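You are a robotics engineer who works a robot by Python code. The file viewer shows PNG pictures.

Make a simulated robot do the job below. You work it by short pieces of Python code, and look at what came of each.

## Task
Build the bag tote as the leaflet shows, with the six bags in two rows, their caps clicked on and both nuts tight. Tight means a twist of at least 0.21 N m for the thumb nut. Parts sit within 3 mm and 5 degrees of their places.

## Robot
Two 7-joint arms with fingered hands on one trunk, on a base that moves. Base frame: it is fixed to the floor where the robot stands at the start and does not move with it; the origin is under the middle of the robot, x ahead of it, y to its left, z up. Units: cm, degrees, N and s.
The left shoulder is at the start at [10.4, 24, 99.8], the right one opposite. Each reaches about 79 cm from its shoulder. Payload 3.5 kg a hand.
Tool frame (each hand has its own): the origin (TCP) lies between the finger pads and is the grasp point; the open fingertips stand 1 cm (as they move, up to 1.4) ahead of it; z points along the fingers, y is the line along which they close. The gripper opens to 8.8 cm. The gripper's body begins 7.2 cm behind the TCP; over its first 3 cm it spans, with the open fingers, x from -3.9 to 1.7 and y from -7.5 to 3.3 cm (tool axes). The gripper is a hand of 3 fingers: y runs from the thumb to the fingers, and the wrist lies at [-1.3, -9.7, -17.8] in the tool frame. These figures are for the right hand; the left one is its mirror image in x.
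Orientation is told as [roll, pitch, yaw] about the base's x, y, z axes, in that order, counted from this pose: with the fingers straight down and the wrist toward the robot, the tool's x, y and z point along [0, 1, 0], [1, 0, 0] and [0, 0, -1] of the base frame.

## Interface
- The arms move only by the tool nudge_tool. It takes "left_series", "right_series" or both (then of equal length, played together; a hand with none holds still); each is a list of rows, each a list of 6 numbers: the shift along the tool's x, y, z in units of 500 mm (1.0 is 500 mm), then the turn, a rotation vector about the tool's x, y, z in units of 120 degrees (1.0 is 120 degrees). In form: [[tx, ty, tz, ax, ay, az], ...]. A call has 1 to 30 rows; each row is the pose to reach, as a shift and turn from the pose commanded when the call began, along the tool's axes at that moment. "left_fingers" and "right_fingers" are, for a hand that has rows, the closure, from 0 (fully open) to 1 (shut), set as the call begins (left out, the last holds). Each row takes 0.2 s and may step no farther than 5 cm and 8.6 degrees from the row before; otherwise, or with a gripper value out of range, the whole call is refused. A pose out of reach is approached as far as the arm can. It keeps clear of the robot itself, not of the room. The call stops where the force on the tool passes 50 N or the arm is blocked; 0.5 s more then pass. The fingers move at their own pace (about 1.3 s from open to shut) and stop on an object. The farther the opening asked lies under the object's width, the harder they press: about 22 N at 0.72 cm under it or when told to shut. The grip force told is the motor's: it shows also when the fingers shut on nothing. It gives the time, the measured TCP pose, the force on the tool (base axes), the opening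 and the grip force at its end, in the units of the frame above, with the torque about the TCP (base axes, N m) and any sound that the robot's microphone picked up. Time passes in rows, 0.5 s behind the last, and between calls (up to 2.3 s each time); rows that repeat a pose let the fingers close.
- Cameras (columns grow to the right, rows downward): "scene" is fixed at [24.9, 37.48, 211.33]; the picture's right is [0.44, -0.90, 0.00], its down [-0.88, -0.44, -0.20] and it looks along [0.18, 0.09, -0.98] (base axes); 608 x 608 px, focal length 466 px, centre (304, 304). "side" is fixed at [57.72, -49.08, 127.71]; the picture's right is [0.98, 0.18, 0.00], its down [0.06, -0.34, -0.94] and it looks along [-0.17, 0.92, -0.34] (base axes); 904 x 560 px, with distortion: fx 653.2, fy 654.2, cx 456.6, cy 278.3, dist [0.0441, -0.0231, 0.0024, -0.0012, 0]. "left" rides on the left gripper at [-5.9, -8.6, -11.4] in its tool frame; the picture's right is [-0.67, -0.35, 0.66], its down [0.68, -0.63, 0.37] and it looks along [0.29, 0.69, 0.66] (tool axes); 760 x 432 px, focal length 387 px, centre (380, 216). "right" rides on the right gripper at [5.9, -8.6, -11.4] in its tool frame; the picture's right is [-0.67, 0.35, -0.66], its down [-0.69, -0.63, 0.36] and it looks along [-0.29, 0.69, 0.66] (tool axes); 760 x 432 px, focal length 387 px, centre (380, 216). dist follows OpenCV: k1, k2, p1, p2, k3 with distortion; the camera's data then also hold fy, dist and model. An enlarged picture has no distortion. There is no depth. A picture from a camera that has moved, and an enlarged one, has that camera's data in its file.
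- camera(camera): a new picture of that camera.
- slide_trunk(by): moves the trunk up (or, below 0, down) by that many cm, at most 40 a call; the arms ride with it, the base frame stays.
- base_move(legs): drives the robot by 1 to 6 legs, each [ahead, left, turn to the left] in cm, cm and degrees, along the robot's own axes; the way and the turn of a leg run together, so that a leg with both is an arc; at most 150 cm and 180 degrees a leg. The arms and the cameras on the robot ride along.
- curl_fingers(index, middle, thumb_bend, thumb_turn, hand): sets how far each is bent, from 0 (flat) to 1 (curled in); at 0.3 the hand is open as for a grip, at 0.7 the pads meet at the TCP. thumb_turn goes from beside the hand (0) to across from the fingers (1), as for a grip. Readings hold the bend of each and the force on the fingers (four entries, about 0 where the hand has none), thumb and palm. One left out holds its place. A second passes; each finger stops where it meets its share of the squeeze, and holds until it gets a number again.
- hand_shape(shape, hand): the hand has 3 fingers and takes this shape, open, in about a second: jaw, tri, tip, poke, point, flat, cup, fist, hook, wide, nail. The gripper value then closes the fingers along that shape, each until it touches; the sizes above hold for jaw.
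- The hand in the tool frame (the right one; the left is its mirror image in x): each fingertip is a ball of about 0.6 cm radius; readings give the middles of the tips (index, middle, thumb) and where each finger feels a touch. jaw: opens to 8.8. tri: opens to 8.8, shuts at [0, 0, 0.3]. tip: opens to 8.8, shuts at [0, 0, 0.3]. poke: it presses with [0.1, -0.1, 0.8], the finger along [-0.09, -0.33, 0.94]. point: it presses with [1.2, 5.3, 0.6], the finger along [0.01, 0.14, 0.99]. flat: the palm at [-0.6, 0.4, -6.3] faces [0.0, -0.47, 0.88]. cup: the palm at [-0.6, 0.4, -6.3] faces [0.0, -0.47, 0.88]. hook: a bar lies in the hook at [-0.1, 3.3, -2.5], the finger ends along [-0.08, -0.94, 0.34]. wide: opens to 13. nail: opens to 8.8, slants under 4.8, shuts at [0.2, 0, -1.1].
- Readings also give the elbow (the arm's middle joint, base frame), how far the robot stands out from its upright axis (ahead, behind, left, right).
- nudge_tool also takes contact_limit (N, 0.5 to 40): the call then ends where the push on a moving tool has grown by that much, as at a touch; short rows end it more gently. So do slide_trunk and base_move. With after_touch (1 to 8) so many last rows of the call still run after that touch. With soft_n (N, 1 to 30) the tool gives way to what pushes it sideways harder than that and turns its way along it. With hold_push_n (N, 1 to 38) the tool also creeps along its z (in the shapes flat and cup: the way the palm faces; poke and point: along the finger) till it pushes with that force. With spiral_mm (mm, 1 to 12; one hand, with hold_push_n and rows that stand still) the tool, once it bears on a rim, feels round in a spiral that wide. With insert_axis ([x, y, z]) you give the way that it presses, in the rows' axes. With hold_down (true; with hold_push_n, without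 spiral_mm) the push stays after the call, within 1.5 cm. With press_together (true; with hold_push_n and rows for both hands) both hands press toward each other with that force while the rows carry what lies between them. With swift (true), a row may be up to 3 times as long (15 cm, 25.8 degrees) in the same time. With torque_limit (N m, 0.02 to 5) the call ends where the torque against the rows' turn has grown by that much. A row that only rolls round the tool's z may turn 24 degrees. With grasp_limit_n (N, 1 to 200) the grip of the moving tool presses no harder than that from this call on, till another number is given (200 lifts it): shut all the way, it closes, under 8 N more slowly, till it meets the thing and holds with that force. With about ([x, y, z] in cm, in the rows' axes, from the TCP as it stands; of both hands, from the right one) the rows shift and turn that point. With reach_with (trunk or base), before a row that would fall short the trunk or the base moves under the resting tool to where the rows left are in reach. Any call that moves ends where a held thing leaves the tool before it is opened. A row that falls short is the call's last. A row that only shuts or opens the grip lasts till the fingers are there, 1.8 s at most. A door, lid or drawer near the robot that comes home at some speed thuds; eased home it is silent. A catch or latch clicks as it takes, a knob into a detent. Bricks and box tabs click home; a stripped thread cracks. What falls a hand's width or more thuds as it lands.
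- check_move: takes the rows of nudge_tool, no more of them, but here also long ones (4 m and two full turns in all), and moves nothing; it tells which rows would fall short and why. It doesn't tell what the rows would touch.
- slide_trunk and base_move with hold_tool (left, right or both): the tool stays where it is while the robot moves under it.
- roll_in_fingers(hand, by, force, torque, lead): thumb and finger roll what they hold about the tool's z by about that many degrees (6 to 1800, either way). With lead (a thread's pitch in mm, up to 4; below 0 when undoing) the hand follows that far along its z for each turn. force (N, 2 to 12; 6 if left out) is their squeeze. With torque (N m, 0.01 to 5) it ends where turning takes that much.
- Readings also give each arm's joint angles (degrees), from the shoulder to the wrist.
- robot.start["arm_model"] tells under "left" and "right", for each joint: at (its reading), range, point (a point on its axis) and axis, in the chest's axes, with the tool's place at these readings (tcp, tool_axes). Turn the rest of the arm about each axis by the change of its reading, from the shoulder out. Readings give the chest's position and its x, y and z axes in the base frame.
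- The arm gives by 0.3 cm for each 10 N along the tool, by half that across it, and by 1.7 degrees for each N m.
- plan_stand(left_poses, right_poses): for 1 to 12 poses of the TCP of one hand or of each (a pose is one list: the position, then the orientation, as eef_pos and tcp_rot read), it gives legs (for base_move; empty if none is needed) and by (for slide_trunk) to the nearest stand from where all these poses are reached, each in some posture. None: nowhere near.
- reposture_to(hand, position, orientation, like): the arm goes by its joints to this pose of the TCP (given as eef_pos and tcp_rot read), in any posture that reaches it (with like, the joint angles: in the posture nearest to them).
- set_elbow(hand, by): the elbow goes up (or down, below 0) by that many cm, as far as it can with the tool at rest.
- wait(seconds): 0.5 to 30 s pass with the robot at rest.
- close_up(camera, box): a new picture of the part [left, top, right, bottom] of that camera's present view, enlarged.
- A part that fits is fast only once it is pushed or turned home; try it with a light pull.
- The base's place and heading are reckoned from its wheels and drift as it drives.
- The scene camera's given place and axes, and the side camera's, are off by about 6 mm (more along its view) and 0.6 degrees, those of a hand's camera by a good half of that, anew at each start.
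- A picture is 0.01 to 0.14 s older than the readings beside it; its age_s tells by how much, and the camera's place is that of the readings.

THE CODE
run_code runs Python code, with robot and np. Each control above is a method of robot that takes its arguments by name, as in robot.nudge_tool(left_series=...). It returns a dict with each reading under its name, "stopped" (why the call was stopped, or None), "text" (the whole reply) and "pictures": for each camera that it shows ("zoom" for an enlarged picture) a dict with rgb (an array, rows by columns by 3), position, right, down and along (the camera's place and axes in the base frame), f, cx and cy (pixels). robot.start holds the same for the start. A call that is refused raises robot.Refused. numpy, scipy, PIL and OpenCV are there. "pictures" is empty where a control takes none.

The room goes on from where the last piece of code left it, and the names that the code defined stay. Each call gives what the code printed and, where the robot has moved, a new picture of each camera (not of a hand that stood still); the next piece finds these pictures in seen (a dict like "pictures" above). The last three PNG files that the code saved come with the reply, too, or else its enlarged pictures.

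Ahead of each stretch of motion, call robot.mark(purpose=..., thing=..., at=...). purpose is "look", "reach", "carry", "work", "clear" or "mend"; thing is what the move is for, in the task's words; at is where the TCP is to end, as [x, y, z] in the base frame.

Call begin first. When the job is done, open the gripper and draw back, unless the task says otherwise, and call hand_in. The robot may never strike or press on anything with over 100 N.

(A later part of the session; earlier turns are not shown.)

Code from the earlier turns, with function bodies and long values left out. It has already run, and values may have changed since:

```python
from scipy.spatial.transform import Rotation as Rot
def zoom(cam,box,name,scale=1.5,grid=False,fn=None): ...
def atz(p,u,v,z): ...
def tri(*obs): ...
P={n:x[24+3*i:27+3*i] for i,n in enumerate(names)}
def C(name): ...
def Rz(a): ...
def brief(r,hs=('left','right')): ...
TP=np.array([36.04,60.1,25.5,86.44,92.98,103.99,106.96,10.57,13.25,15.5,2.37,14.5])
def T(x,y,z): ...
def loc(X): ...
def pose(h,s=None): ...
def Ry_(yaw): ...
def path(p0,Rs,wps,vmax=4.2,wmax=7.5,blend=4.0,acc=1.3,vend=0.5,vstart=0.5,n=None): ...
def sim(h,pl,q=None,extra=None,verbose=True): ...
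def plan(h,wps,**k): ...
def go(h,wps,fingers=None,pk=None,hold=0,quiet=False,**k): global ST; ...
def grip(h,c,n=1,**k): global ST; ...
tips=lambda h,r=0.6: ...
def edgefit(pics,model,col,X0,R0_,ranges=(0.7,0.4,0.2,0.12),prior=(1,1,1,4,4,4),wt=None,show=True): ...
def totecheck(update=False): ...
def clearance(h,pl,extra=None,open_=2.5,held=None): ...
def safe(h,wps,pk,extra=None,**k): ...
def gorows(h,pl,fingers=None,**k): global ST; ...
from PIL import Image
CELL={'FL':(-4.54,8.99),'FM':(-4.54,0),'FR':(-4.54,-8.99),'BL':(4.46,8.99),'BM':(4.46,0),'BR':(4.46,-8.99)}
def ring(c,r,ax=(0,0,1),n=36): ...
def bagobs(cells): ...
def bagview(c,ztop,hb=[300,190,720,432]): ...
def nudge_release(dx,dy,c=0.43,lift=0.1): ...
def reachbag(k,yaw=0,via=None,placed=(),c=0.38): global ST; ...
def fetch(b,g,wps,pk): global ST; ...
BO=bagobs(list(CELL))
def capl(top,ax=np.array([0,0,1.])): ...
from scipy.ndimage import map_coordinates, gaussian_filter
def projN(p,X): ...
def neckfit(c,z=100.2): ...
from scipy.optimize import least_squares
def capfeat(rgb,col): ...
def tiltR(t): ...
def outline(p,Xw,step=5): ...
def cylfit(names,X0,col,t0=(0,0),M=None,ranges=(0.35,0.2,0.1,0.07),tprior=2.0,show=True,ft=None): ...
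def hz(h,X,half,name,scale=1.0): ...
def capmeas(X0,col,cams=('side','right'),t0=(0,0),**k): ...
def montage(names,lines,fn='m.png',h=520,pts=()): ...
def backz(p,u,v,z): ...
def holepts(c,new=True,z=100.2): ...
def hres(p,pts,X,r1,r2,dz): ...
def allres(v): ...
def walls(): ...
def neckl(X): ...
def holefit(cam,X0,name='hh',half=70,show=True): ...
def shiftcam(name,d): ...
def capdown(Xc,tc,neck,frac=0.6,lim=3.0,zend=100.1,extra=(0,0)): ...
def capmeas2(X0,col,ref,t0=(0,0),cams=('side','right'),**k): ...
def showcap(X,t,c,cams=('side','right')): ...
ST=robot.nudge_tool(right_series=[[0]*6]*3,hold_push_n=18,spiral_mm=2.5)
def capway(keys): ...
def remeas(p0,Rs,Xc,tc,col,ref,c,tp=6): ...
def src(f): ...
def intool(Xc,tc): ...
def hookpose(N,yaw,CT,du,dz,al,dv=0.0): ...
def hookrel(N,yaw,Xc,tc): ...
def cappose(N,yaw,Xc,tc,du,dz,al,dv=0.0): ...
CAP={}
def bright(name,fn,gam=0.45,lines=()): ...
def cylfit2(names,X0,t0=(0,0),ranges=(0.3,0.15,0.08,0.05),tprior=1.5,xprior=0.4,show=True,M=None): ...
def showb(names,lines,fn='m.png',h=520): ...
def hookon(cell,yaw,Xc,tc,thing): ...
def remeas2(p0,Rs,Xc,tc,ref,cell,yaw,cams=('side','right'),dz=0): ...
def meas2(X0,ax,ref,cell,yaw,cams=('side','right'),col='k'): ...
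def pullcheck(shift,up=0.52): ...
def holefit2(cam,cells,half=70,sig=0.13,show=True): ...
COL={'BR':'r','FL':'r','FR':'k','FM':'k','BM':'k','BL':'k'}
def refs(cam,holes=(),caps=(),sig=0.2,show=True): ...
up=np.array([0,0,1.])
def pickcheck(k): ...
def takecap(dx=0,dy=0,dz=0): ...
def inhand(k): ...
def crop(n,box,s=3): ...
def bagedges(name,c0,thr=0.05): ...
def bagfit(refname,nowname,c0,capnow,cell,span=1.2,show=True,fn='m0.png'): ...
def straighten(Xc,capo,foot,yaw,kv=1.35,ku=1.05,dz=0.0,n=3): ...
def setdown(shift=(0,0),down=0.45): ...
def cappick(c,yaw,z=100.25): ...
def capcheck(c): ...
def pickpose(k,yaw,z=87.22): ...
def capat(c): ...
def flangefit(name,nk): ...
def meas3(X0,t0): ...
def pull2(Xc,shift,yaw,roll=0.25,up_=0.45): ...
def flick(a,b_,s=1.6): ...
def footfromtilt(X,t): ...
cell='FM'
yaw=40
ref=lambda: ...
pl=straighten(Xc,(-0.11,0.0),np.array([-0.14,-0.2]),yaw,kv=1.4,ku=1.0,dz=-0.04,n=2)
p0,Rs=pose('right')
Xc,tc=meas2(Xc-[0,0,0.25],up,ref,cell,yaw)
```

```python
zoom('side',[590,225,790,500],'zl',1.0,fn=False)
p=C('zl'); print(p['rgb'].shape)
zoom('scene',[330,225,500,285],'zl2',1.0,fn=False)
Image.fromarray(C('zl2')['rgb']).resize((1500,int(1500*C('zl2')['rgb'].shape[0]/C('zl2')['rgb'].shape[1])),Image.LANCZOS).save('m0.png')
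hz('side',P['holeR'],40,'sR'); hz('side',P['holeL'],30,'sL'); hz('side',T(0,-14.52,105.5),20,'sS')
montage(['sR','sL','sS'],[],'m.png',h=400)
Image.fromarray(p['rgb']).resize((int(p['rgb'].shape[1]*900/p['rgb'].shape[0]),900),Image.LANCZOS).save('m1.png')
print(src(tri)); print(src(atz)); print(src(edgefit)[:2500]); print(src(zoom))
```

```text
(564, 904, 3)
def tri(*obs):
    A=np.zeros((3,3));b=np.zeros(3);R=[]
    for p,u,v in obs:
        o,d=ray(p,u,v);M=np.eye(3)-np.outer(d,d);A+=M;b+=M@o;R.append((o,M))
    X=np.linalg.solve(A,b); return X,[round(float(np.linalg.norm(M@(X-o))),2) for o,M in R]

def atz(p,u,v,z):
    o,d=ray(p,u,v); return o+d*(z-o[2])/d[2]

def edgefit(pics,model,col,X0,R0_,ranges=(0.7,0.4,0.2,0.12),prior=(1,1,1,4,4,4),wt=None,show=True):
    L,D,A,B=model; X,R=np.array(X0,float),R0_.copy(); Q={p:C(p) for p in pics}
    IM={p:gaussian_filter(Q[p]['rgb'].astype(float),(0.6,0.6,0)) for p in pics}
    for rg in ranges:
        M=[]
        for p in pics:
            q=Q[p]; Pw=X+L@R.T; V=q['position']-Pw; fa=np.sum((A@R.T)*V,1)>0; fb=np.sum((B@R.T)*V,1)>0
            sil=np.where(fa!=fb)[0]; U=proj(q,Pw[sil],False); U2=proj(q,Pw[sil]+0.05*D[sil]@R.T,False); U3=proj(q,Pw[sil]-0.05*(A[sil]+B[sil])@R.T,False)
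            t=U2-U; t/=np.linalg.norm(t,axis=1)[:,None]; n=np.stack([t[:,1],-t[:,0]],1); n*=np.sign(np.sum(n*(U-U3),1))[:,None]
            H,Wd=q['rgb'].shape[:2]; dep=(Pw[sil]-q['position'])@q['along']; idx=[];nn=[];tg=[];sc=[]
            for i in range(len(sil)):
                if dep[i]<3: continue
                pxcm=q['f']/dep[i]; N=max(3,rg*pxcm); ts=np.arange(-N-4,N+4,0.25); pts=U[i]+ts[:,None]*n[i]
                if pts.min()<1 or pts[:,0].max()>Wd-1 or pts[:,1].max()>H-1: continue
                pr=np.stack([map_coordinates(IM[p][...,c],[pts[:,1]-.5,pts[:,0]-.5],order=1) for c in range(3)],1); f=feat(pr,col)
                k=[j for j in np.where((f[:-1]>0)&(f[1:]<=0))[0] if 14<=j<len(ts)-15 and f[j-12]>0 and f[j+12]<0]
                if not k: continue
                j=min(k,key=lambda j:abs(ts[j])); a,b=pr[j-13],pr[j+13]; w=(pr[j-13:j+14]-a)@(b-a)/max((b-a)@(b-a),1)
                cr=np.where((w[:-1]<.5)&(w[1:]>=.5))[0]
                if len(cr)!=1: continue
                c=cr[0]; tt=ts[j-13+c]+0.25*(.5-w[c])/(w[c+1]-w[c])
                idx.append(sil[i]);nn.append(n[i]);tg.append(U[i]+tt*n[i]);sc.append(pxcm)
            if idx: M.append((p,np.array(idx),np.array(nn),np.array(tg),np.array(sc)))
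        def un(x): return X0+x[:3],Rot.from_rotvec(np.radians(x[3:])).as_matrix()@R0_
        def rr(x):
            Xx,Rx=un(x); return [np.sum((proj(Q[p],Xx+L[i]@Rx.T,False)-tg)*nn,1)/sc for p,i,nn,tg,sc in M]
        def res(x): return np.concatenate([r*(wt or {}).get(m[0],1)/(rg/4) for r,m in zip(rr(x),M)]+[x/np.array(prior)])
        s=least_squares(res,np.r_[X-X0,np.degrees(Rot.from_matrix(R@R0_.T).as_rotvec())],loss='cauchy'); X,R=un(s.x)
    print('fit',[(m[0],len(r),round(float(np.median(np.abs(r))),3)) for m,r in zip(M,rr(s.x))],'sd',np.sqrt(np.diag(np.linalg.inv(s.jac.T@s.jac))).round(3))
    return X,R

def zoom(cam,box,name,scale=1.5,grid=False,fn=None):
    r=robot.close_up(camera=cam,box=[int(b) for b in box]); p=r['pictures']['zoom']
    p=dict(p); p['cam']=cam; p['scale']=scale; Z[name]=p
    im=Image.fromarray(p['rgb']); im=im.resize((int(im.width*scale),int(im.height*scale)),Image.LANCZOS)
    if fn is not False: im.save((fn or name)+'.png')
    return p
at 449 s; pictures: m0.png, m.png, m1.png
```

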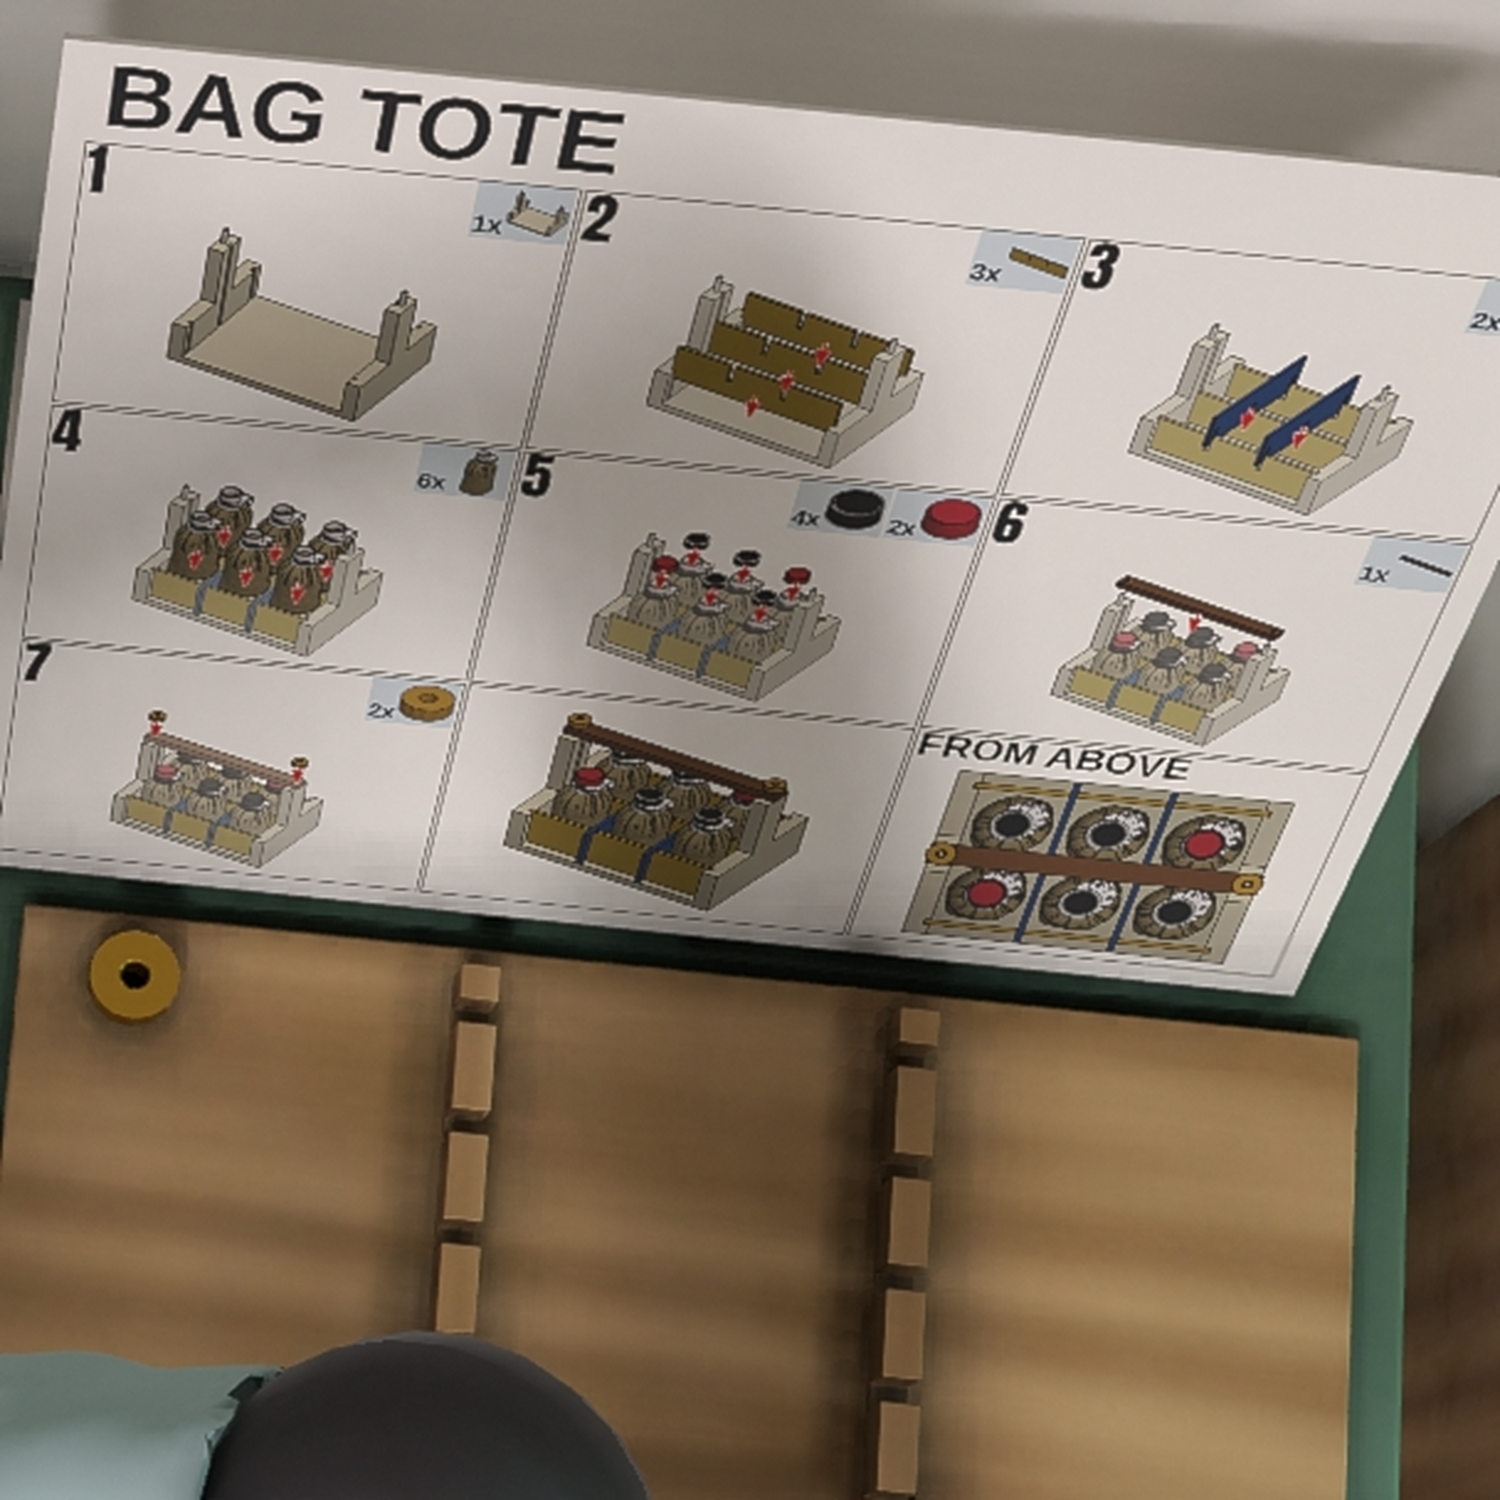

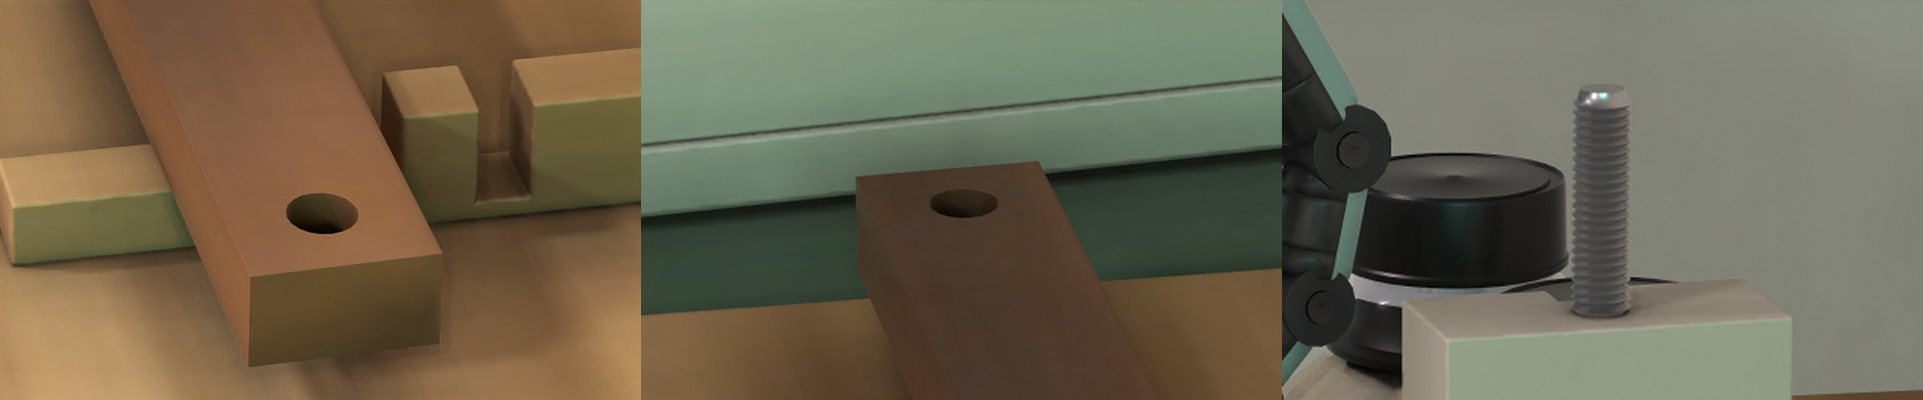

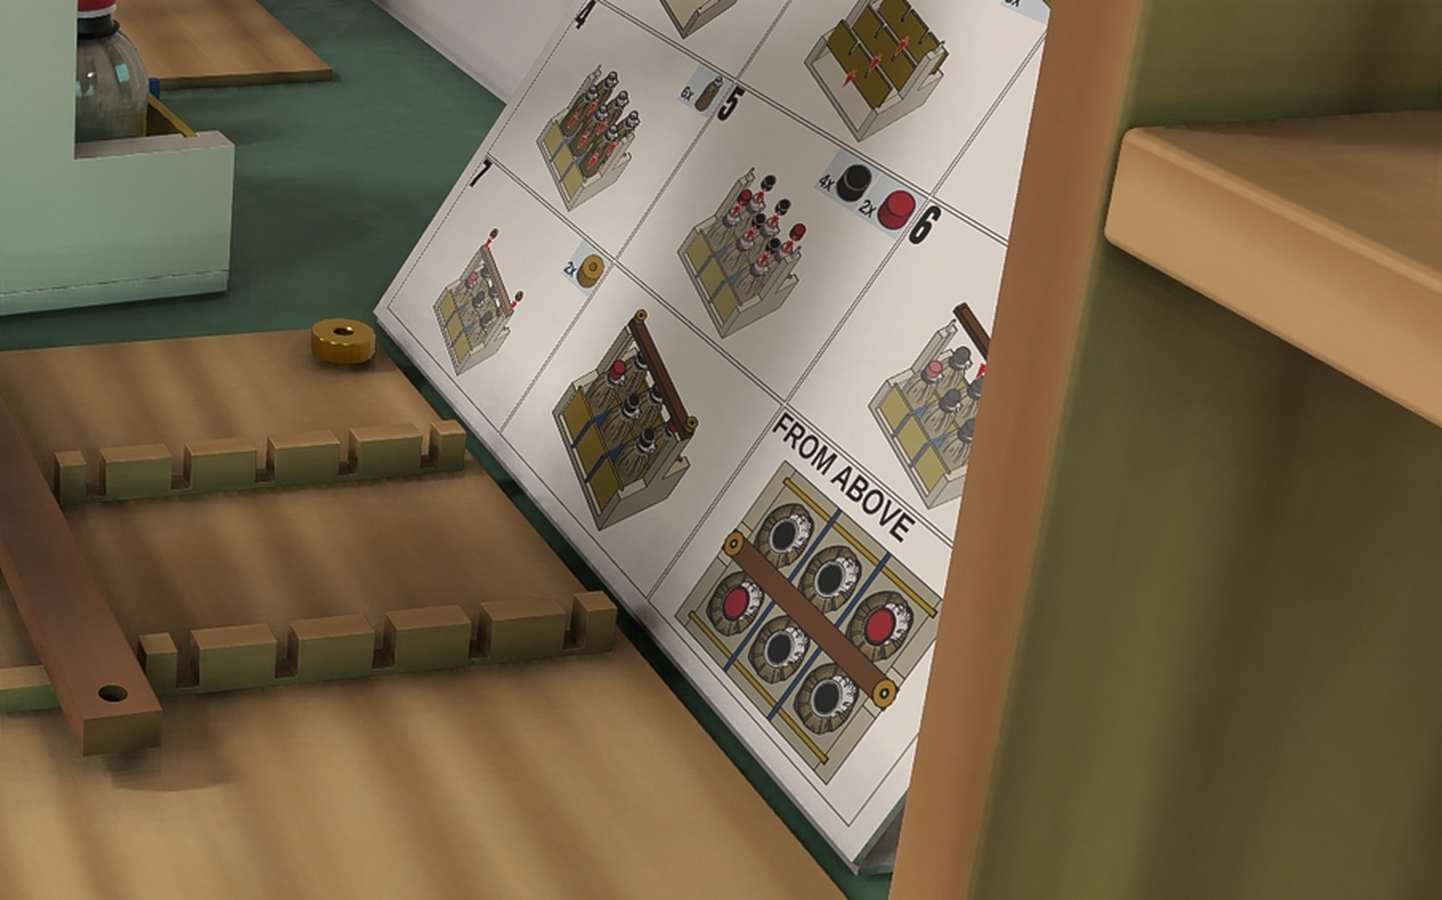

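```python
def boxpts(Lh,Wh,Hh,step=0.25):
    """bar frame: x across, y along, z up; origin in the middle. returns points, edge direction, the two face normals"""
    out=[]; h=np.array([Wh,Lh,Hh])
    for a in range(3):
        b_,c=[i for i in range(3) if i!=a]
        for sb in (-1,1):
            for sc in (-1,1):
                n=max(4,int(2*h[a]/(step if a==1 else step/3)))
                for t in (np.arange(n)+0.5)/n*2-1:
                    q=np.zeros(3); q[a]=t; q[b_]=sb; q[c]=sc; out.append((q,np.eye(3)[a],sb*np.eye(3)[b_],sc*np.eye(3)[c]))
    return [np.array(a) for a in zip(*out)]
BD=np.array([1.35,15.8,0.62]); HS=14.52; HR=0.48
BQ,BDIR,BA,BB=boxpts(BD[1],BD[0],BD[2])
def barlines(X,R,dims=None):
    d=BD if dims is None else dims; Ls=[]
    for a in range(3):
        b_,c=[i for i in range(3) if i!=a]
        for sb in (-1,1):
            for sc in (-1,1):
                q=np.zeros(3); q[b_]=sb; q[c]=sc; e=np.eye(3)[a]
                ts=np.linspace(-1,1,12 if a==1 else 2)
                for t0_,t1_ in zip(ts[:-1],ts[1:]): Ls.append((X+R@((q+t0_*e)*d),X+R@((q+t1_*e)*d)))
    for s in (-1,1): Ls+=ring(X+R@[0,s*HS,d[2]],HR,R[:,2])
    return Ls
def barfit(names,X0,R0_,ranges=(0.4,0.2,0.1,0.06),prior=(0.5,0.5,0.5,2,2,2),free=False,show=True):
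    pics=[C(n) for n in names]; Fs=[np.stack([gaussian_filter(np.log(p['rgb'][...,i].astype(float)+8),1.0) for i in range(3)]) for p in pics]
    aa=np.linspace(0,2*np.pi,40,endpoint=False); E=np.c_[np.cos(aa),np.sin(aa),0*aa]; Et=np.c_[-np.sin(aa),np.cos(aa),0*aa]
    def model(x_):
        d=BD+x_[6:9]; Lp=np.r_[BQ*d,E*(HR+x_[10])+[0,HS+x_[9],d[2]],E*(HR+x_[10])+[0,-HS-x_[9],d[2]]]
        Rx=Rot.from_rotvec(np.radians(x_[3:6])).as_matrix()@R0_; return X0+x_[:3]+Lp@Rx.T,Rx
    Dd=np.r_[BDIR,Et,Et]; A_=np.r_[BA,np.tile([0,0,1.],(80,1))]; B_=np.r_[BB,np.tile([0,0,1.],(80,1))]; hole=np.arange(len(Dd))>=len(BQ)
    x_=np.zeros(11); pri=np.r_[prior,[0.3]*5 if free else [1e-4]*5]
    for rg in ranges:
        Xw,Rx=model(x_); obs=[]
        for k,(p,F) in enumerate(zip(pics,Fs)):
            V=p['position']-Xw; Vn=V/np.linalg.norm(V,axis=1,keepdims=True); ca=np.sum((A_@Rx.T)*Vn,1); cb=np.sum((B_@Rx.T)*Vn,1)
            vis=np.where((((ca>0.05)&(cb<0))|((cb>0.05)&(ca<0))|hole&(ca>0.1)|((ca>0.3)&(cb>0.3))))[0]
            dep=-V@p['along']
            for i in vis:
                if dep[i]<3: continue
                sc=p['f']/dep[i]; u_=np.array(projN(p,Xw[i])); tg=np.array(projN(p,Xw[i]+0.02*Rx@Dd[i]))-u_; n=np.array([tg[1],-tg[0]])/np.linalg.norm(tg)
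                r_=min(rg,0.2) if hole[i] else rg
                s=np.arange(-r_*sc-2,r_*sc+2.01,0.5); q=u_+s[:,None]*n
                if q.min()<4 or q[:,0].max()>F.shape[2]-5 or q[:,1].max()>F.shape[1]-5: continue
                f=np.stack([map_coordinates(F[c],[q[:,1],q[:,0]],order=1) for c in range(3)]); g=np.linalg.norm(np.gradient(f,0.5,axis=1),axis=0)/1.73
                ii=np.argmax(np.minimum(g,0.1)*np.exp(-0.5*(s/(r_*sc+1))**2)+0.05*g)
                while 0<ii<len(s)-1 and g[ii+1]>g[ii]: ii+=1
                while 0<ii<len(s)-1 and g[ii-1]>g[ii]: ii-=1
                if g[ii]<0.03 or ii<1 or ii>len(s)-2: continue
                ok=False
                for sg in (-1,1):
                    qq=u_+(s[ii]+3.2*sg)*n; c3=np.exp([map_coordinates(F[c],[[qq[1]],[qq[0]]],order=1)[0] for c in range(3)])-8
                    ok|=(c3[0]>1.08*c3[1] and c3[0]>1.2*c3[2] and c3[0]<165 and c3[1]>0.45*c3[0] and c3[0]>28)
                if not ok: continue
                den=g[ii-1]-2*g[ii]+g[ii+1]; ss=s[ii]+(0.25*(g[ii-1]-g[ii+1])/den if den<0 else 0)
                obs.append((k,i,u_+ss*n,n,sc))
        K,I,Uo,Nn,Sc=[np.array(a) for a in zip(*obs)]
        def res(v_):
            Xw,_=model(v_); r=np.zeros(len(K))
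            for k,p in enumerate(pics):
                s=K==k
                if s.any(): r[s]=((np.stack(projN(p,Xw[I[s]]),1)-Uo[s])*Nn[s]).sum(1)/Sc[s]
            return r
        def full(v_):
            r=res(v_)/max(0.025,rg/4); return np.r_[np.sign(r)*np.sqrt(np.log1p(r*r))*0.5,v_/pri]
        x_=least_squares(full,x_,x_scale=pri).x
    rr=np.abs(res(x_)); X=X0+x_[:3]; Rx=model(x_)[1]
    if show: print('bar',[(n,int((K==k).sum()),round(float(np.median(rr[K==k])),3) if (K==k).any() else None) for k,n in enumerate(names)],'mid',loc(X),'rot',np.degrees(Rot.from_matrix(Rz(-TP[2])@Rx).as_rotvec()).round(2),('dims',(BD+x_[6:9]).round(3),HS+x_[9],HR+x_[10]) if free else '')
    return X,Rx,x_
Xb=(P['holeL']+P['holeR'])/2-[0,0,0.62]; e=P['holeL']-P['holeR']; Rb=Rz(np.degrees(np.arctan2(e[1],e[0]))-90)
hz('side',Xb,110,'sM'); hz('scene',P['holeR'],22,'cR'); hz('scene',P['holeL'],22,'cL')
Xb,Rb,x_=barfit(['sR','sL','sM','cR','cL'],Xb,Rb,free=True)
montage(['sR','sL','cR'],barlines(Xb,Rb,BD+x_[6:9]),'m.png',h=420)
```

```text
bar [('sR', 163, 0.003), ('sL', 113, 0.004), ('sM', 295, 0.005), ('cR', 125, 0.005), ('cL', 0, None)] mid [ -7.02 -37.19  87.62] rot [-0.02  0.08 -3.18] ('dims', array([ 1.3 , 15.75,  0.7 ]), np.float64(14.54800592340363), np.float64(0.4700196111708737))
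at 449 s; pictures: m.png
```

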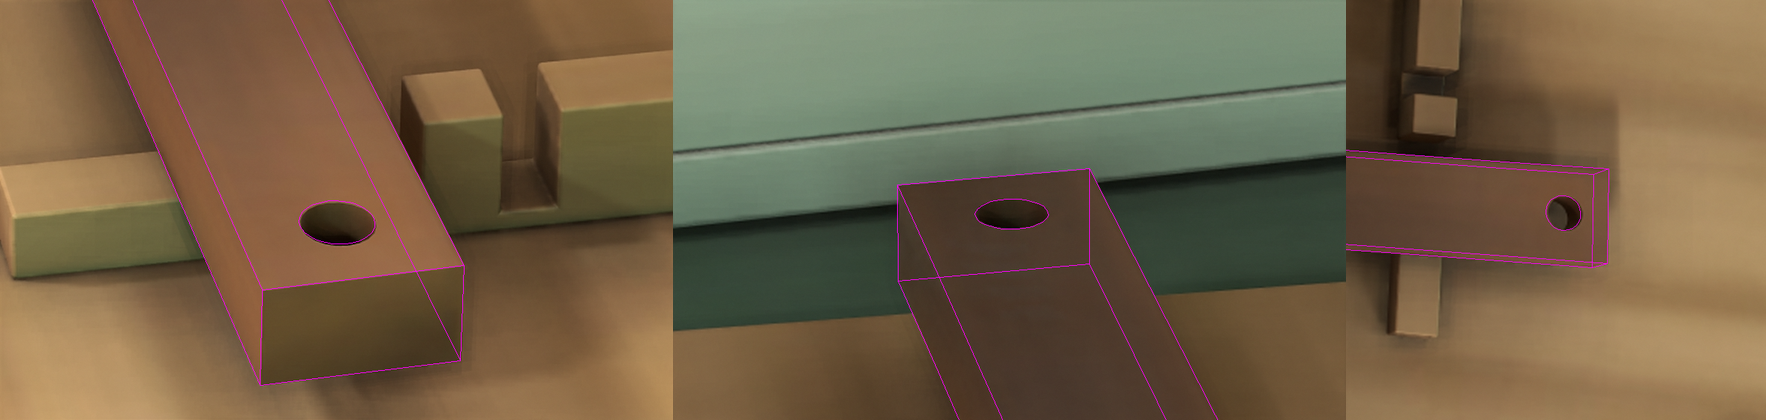

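```python
BD=np.array([1.3,15.75,0.7]); HS=14.54; HR=0.47
p0,Rs=pose('right'); ybar=TP[2]-3.18
Rn=Ry_(ybar); pb=(np.r_[Xb[:2],88.1]-Rn@np.array([-0.2,0.05,0]),Rn)
for mid in ([(T(8.8,-8,104.9),Ry_(32)),(T(7.5,-23,102),Ry_(26))],[(T(0,-8,109.8),Ry_(32)),(T(1,-21,109),Ry_(26))]):
    wps=[(p0+[0,0,4.0],Rs)]+mid+[(pb[0]+[0,0,4],pb[1]),pb]
    pk=dict(blend=[2,4.5,5,3],vmax=4.2,vend=0.3,vstart=0.4,acc=1.0)
    safe('right',wps,pk,extra=BO,open_=5.1); pl,rows=plan('right',wps,**pk); print(robot.check_move(right_series=rows)['text'][:100]); q=sim('right',pl,verbose=False)
ph=(T(0,0,108.6)-Ry_(TP[2])@np.array([-0.2,0.05,0]),Ry_(TP[2]))
for mid in ([(T(-1,-36,104),Ry_(24)),(T(1.5,-33,110.3),Ry_(25))],[(T(3,-36,104),Ry_(24)),(T(4,-33,110.3),Ry_(25))]):
    w2=[(pb[0]+[0,0,3],pb[1])]+mid+[(ph[0]+[0,0,1.7],ph[1]),ph]
    pl=path(*pb,w2,blend=[2,4,3,1.5],vmax=3.8,vend=0.3,vstart=0.4,acc=0.9); print(len(pl))
    sim('right',pl+[(ph[0]-[0,0,3.6],ph[1])],q=q,extra=BO); clearance('right',pl,BO,held={'bar':([-15.2,0,0.4],[14.8,0,0.4],0.75)})
```

```text
20 rows
sim q [ 56.  84. -88. 129.  36. -58. 105.] margin 12 err 0.0 elbow uv [ 29. -16. 122.] {}
hand clearance {('th', 'postR'): 1.5, ('th', 'bagFM'): 0.5, ('th', 'bagBR'): 2.9, ('th2', 'postR'): 2.5, ('fi', 'bagFM'): 0.1, ('fi', 'bagBM'): 2.2, ('fi2', 'bagFM'): 2.2}
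every row is in reach
right fingertips at the last pose, as now bent (base frame): [[48.5, 25.7, 87.
19 rows
sim q [ 58.  84. -90. 129.  35. -58. 106.] margin 9 err 0.0 elbow uv [ 30. -16. 122.] {}
hand clearance {('th', 'postR'): 2.6, ('th', 'bagFM'): 0.5, ('fi', 'postR'): 2.7, ('fi', 'bagFM'): 0.1, ('fi', 'bagBM'): 2.8, ('fi2', 'bagFM'): 2.2}
every row is in reach
right fingertips at the last pose, as now bent (base frame): [[48.5, 25.7, 87.
21
sim q [105.  24. -87. 103.  91. -95. 131.] margin 12 err 0.0 elbow uv [ 47.  14. 130.] {}
hand clearance {('th', 'postR'): 2.3, ('fi', 'postR'): 2.4, ('bar', 'postL'): 0.5, ('bar', 'postR'): 0.5}
21
sim q [106.  24. -87. 103.  91. -95. 131.] margin 13 err 0.0 elbow uv [ 47.  14. 130.] {}
hand clearance {('th', 'postR'): 2.1, ('fi', 'postR'): 3.2, ('bar', 'postL'): 0.5, ('bar', 'postR'): 0.5}
at 449 s; pictures: scene, side
```

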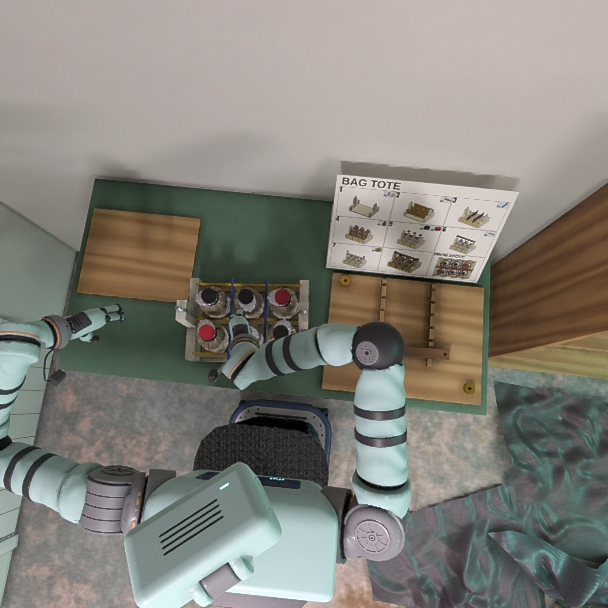

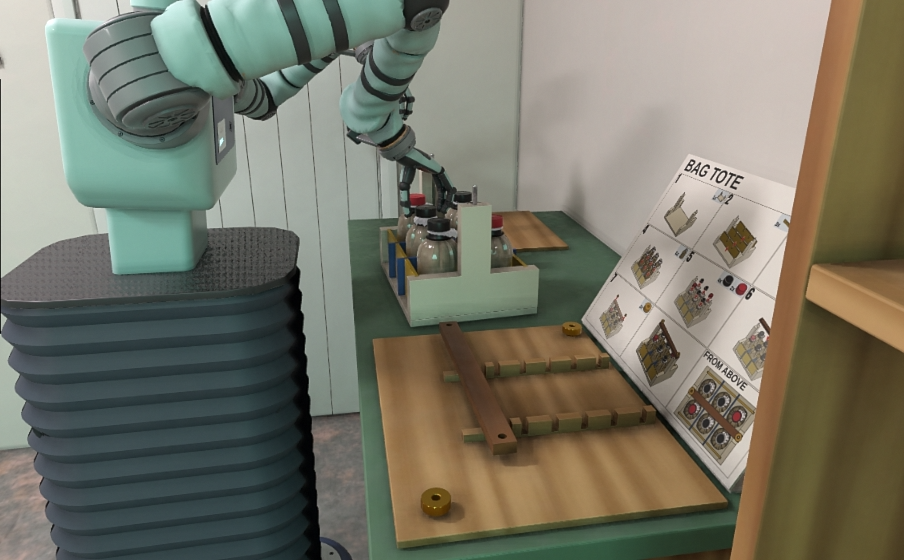

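```python
wps=[(p0+[0,0,4.0],Rs),(T(0.5,-8,109.8),Ry_(32)),(T(1.5,-21,109),Ry_(26)),(pb[0]+[0,0,4],pb[1]),pb]
robot.mark(purpose='reach',thing='bar',at=[float(v_) for v_ in pb[0]])
go('right',wps,pk=pk); print(pose('right')[0]-pb[0])
for c in COL: CAP[c]=capat(c)
t=totecheck()
p0,Rs=pose('right')
hz('right',Xb,300,'rB'); hz('side',Xb,60,'sM'); hz('scene',P['holeL'],22,'cL')
X,Rx,_=barfit(['rB'],Xb,Rb,prior=(0.2,0.2,0.05,0.3,0.3,0.3)); print('in tool known',Rs.T@(Xb-p0),'seen',Rs.T@(X-p0))
montage(['sM','rB'],barlines(Xb,Rb),'m.png',h=500,pts=tips('right'))
for s,n in ((1,'L'),(-1,'R')):
    X0=T(0,s*14.52,105.8); hz('side',X0,16,'ss'+n); hz('scene',X0,12,'cs'+n)
hz('left',T(0,14.52,105.8),45,'lsL')
montage(['ssL','csL','ssR','csR'],sum([ring(T(0,s*14.52,z),0.4) for s in (1,-1) for z in (104.06,106.85)],[]),'m0.png',h=350)
```

```text
stopped: None | clock 453.5
right [45.73, 24.04, 87.95] [0.2, -0.2, 23.0] F [-0.1, 0.0, 0.4] T [-0.02, 0.02, -0.02] w 5.06 g 0.0 q [77.5, 81.7, -114.4, 129.0, 27.5, -55.0, 119.4] el [35.55, -1.76, 125.32]
  >> right joints allow a turn about the tool's z of: [50.0, -310.0]
[-0.21  0.01 -0.15]
BR cap off [ 0.   -0.06]
FL cap off [-0.05  0.01]
FR cap off [0.09 0.03]
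FM cap off [0.01 0.05]
BM cap off [-0.03 -0.07]
BL cap off [-0.04 -0.02]
tote [36.01 60.36 26.02] 84 med 0.031 shift in tote axes [0.01 0.  ] -0.093
bar [('rB', 172, 0.007)] mid [ -6.99 -37.19  87.67] rot [-0.02 -0.29 -3.27] 
in tool known [-0.29  0.24  0.33] seen [-0.29  0.27  0.28]
at 454 s; pictures: scene, right, side, m.png, m0.png
```

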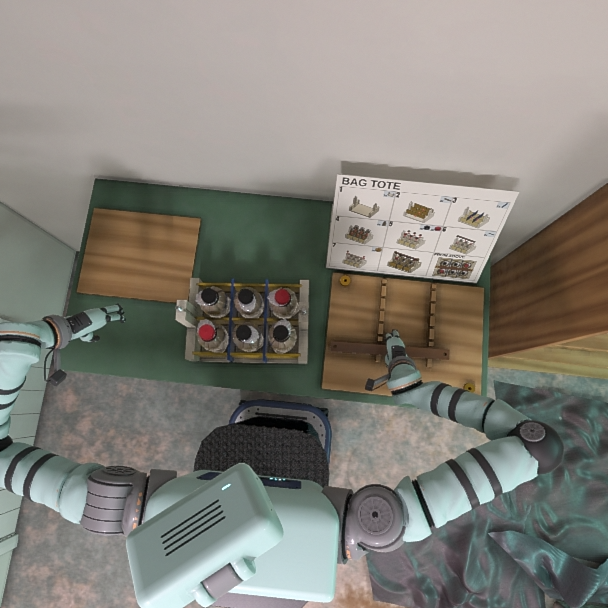

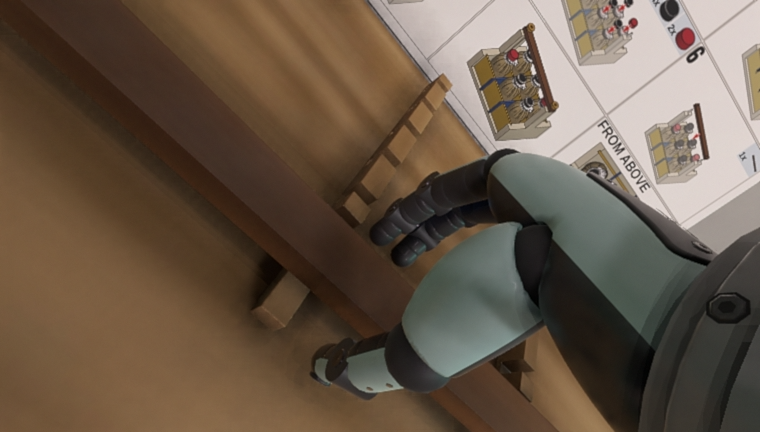

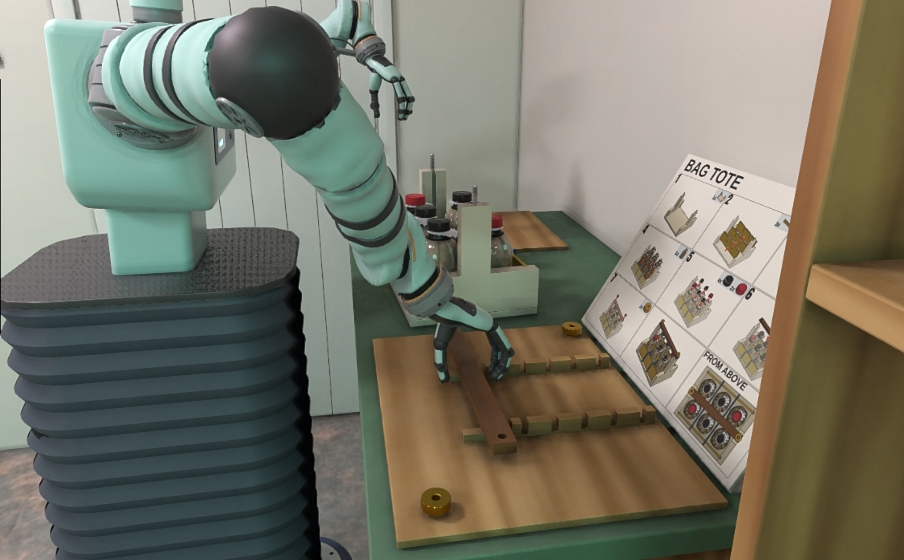

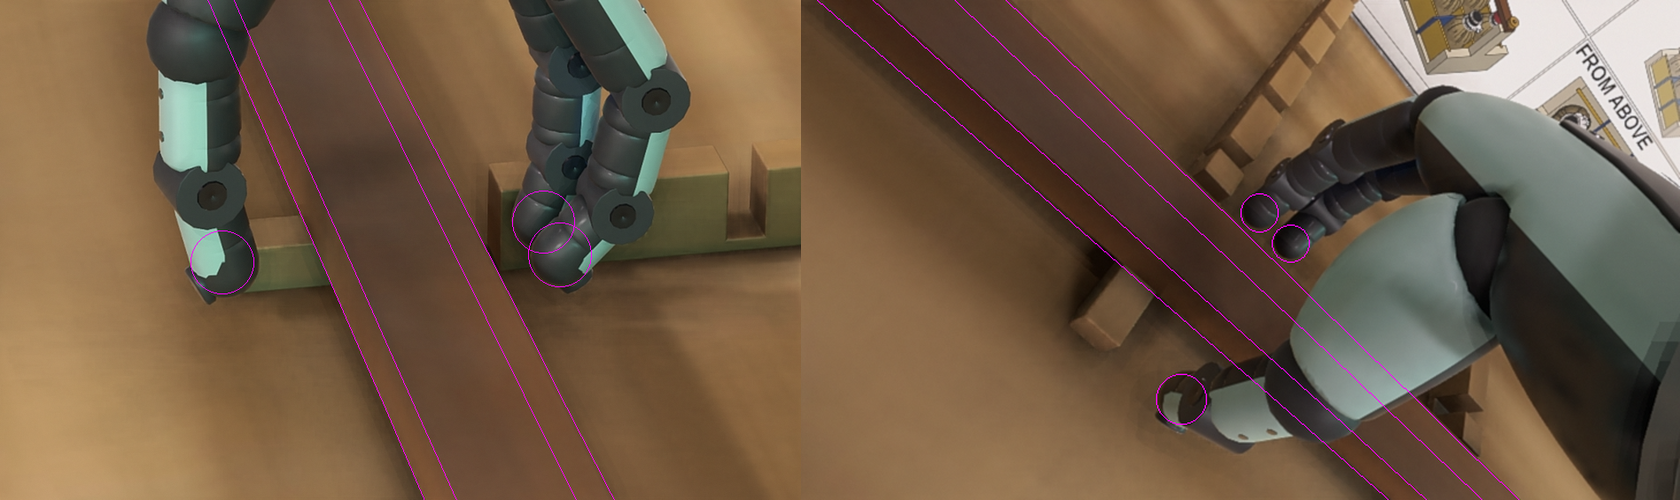

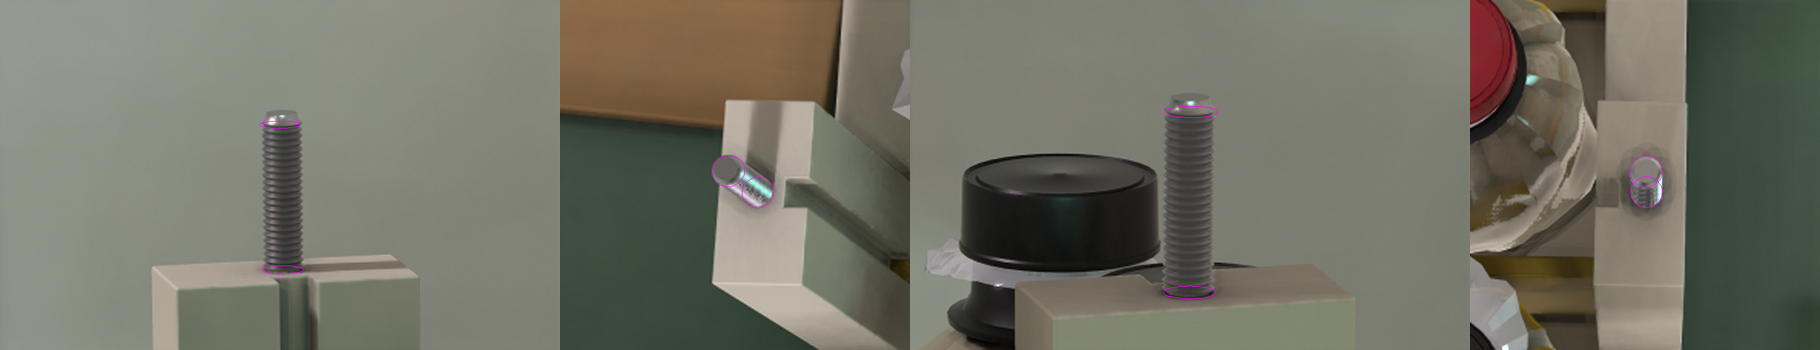

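```python
STUD={'L':T(0.0,14.53,107.05),'R':T(-0.04,-14.53,107.05)}
p0,Rs=pose('right'); gorows('right',[(p0+Rs@[-0.04,0.15,0],Rs)]*3,fingers=0.7,grasp_limit_n=14); brief(ST,('right',))
grip('right',1.0,grasp_limit_n=14)
hz('side',P['holeR'],40,'sR'); hz('side',Xb,60,'sM'); hz('scene',P['holeR'],22,'cR'); hz('scene',P['holeL'],22,'cL')
Xb,Rb,_=barfit(['sR','sM','cR','cL'],Xb,Rb)
montage(['sR','cL','cR'],barlines(Xb,Rb),'m.png',h=420)
p0,Rs=pose('right'); BT=(Rs.T@(Xb-p0),Rs.T@Rb); print(BT)
```

```text
stopped: None | clock 454.6
right [45.93, 24.05, 87.86] [0.1, -0.2, 23.0] F [0.3, -0.2, 0.0] T [0.0, -0.02, 0.01] w 2.63 g 0.0 q [77.5, 81.5, -114.4, 128.6, 27.5, -54.8, 119.3] el [35.5, -1.86, 125.57]
  >> right joints allow a turn about the tool's z of: [50.0, -310.0]
stopped: None | clock 455.5
right [45.91, 24.06, 87.89] [0.1, -0.1, 22.9] F [0.3, 0.1, 0.0] T [0.0, 0.02, 0.01] w 2.27 g 14.6 q [77.5, 81.6, -114.4, 128.7, 27.6, -54.8, 119.2] el [35.52, -1.98, 125.56]
  >> right joints allow a turn about the tool's z of: [50.0, -310.0]
tips [[0.38, 1.81, 0.25], [-0.92, 1.82, 0.23], [-0.02, -1.63, 0.26]] ff [7.9, 3.8, 0.0, 0.0, 11.7, 0.1]
bar [('sR', 156, 0.003), ('sM', 78, 0.002), ('cR', 135, 0.011), ('cL', 78, 0.009)] mid [ -7.   -37.21  87.64] rot [ 0.12  1.52 -3.15] 
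(array([-0.26,  0.08,  0.25]), array([[ 0.  ,  1.  ,  0.  ],
       [ 1.  , -0.  ,  0.03],
       [ 0.03,  0.  , -1.  ]]))
at 455 s; pictures: scene, right, side, m.png
```

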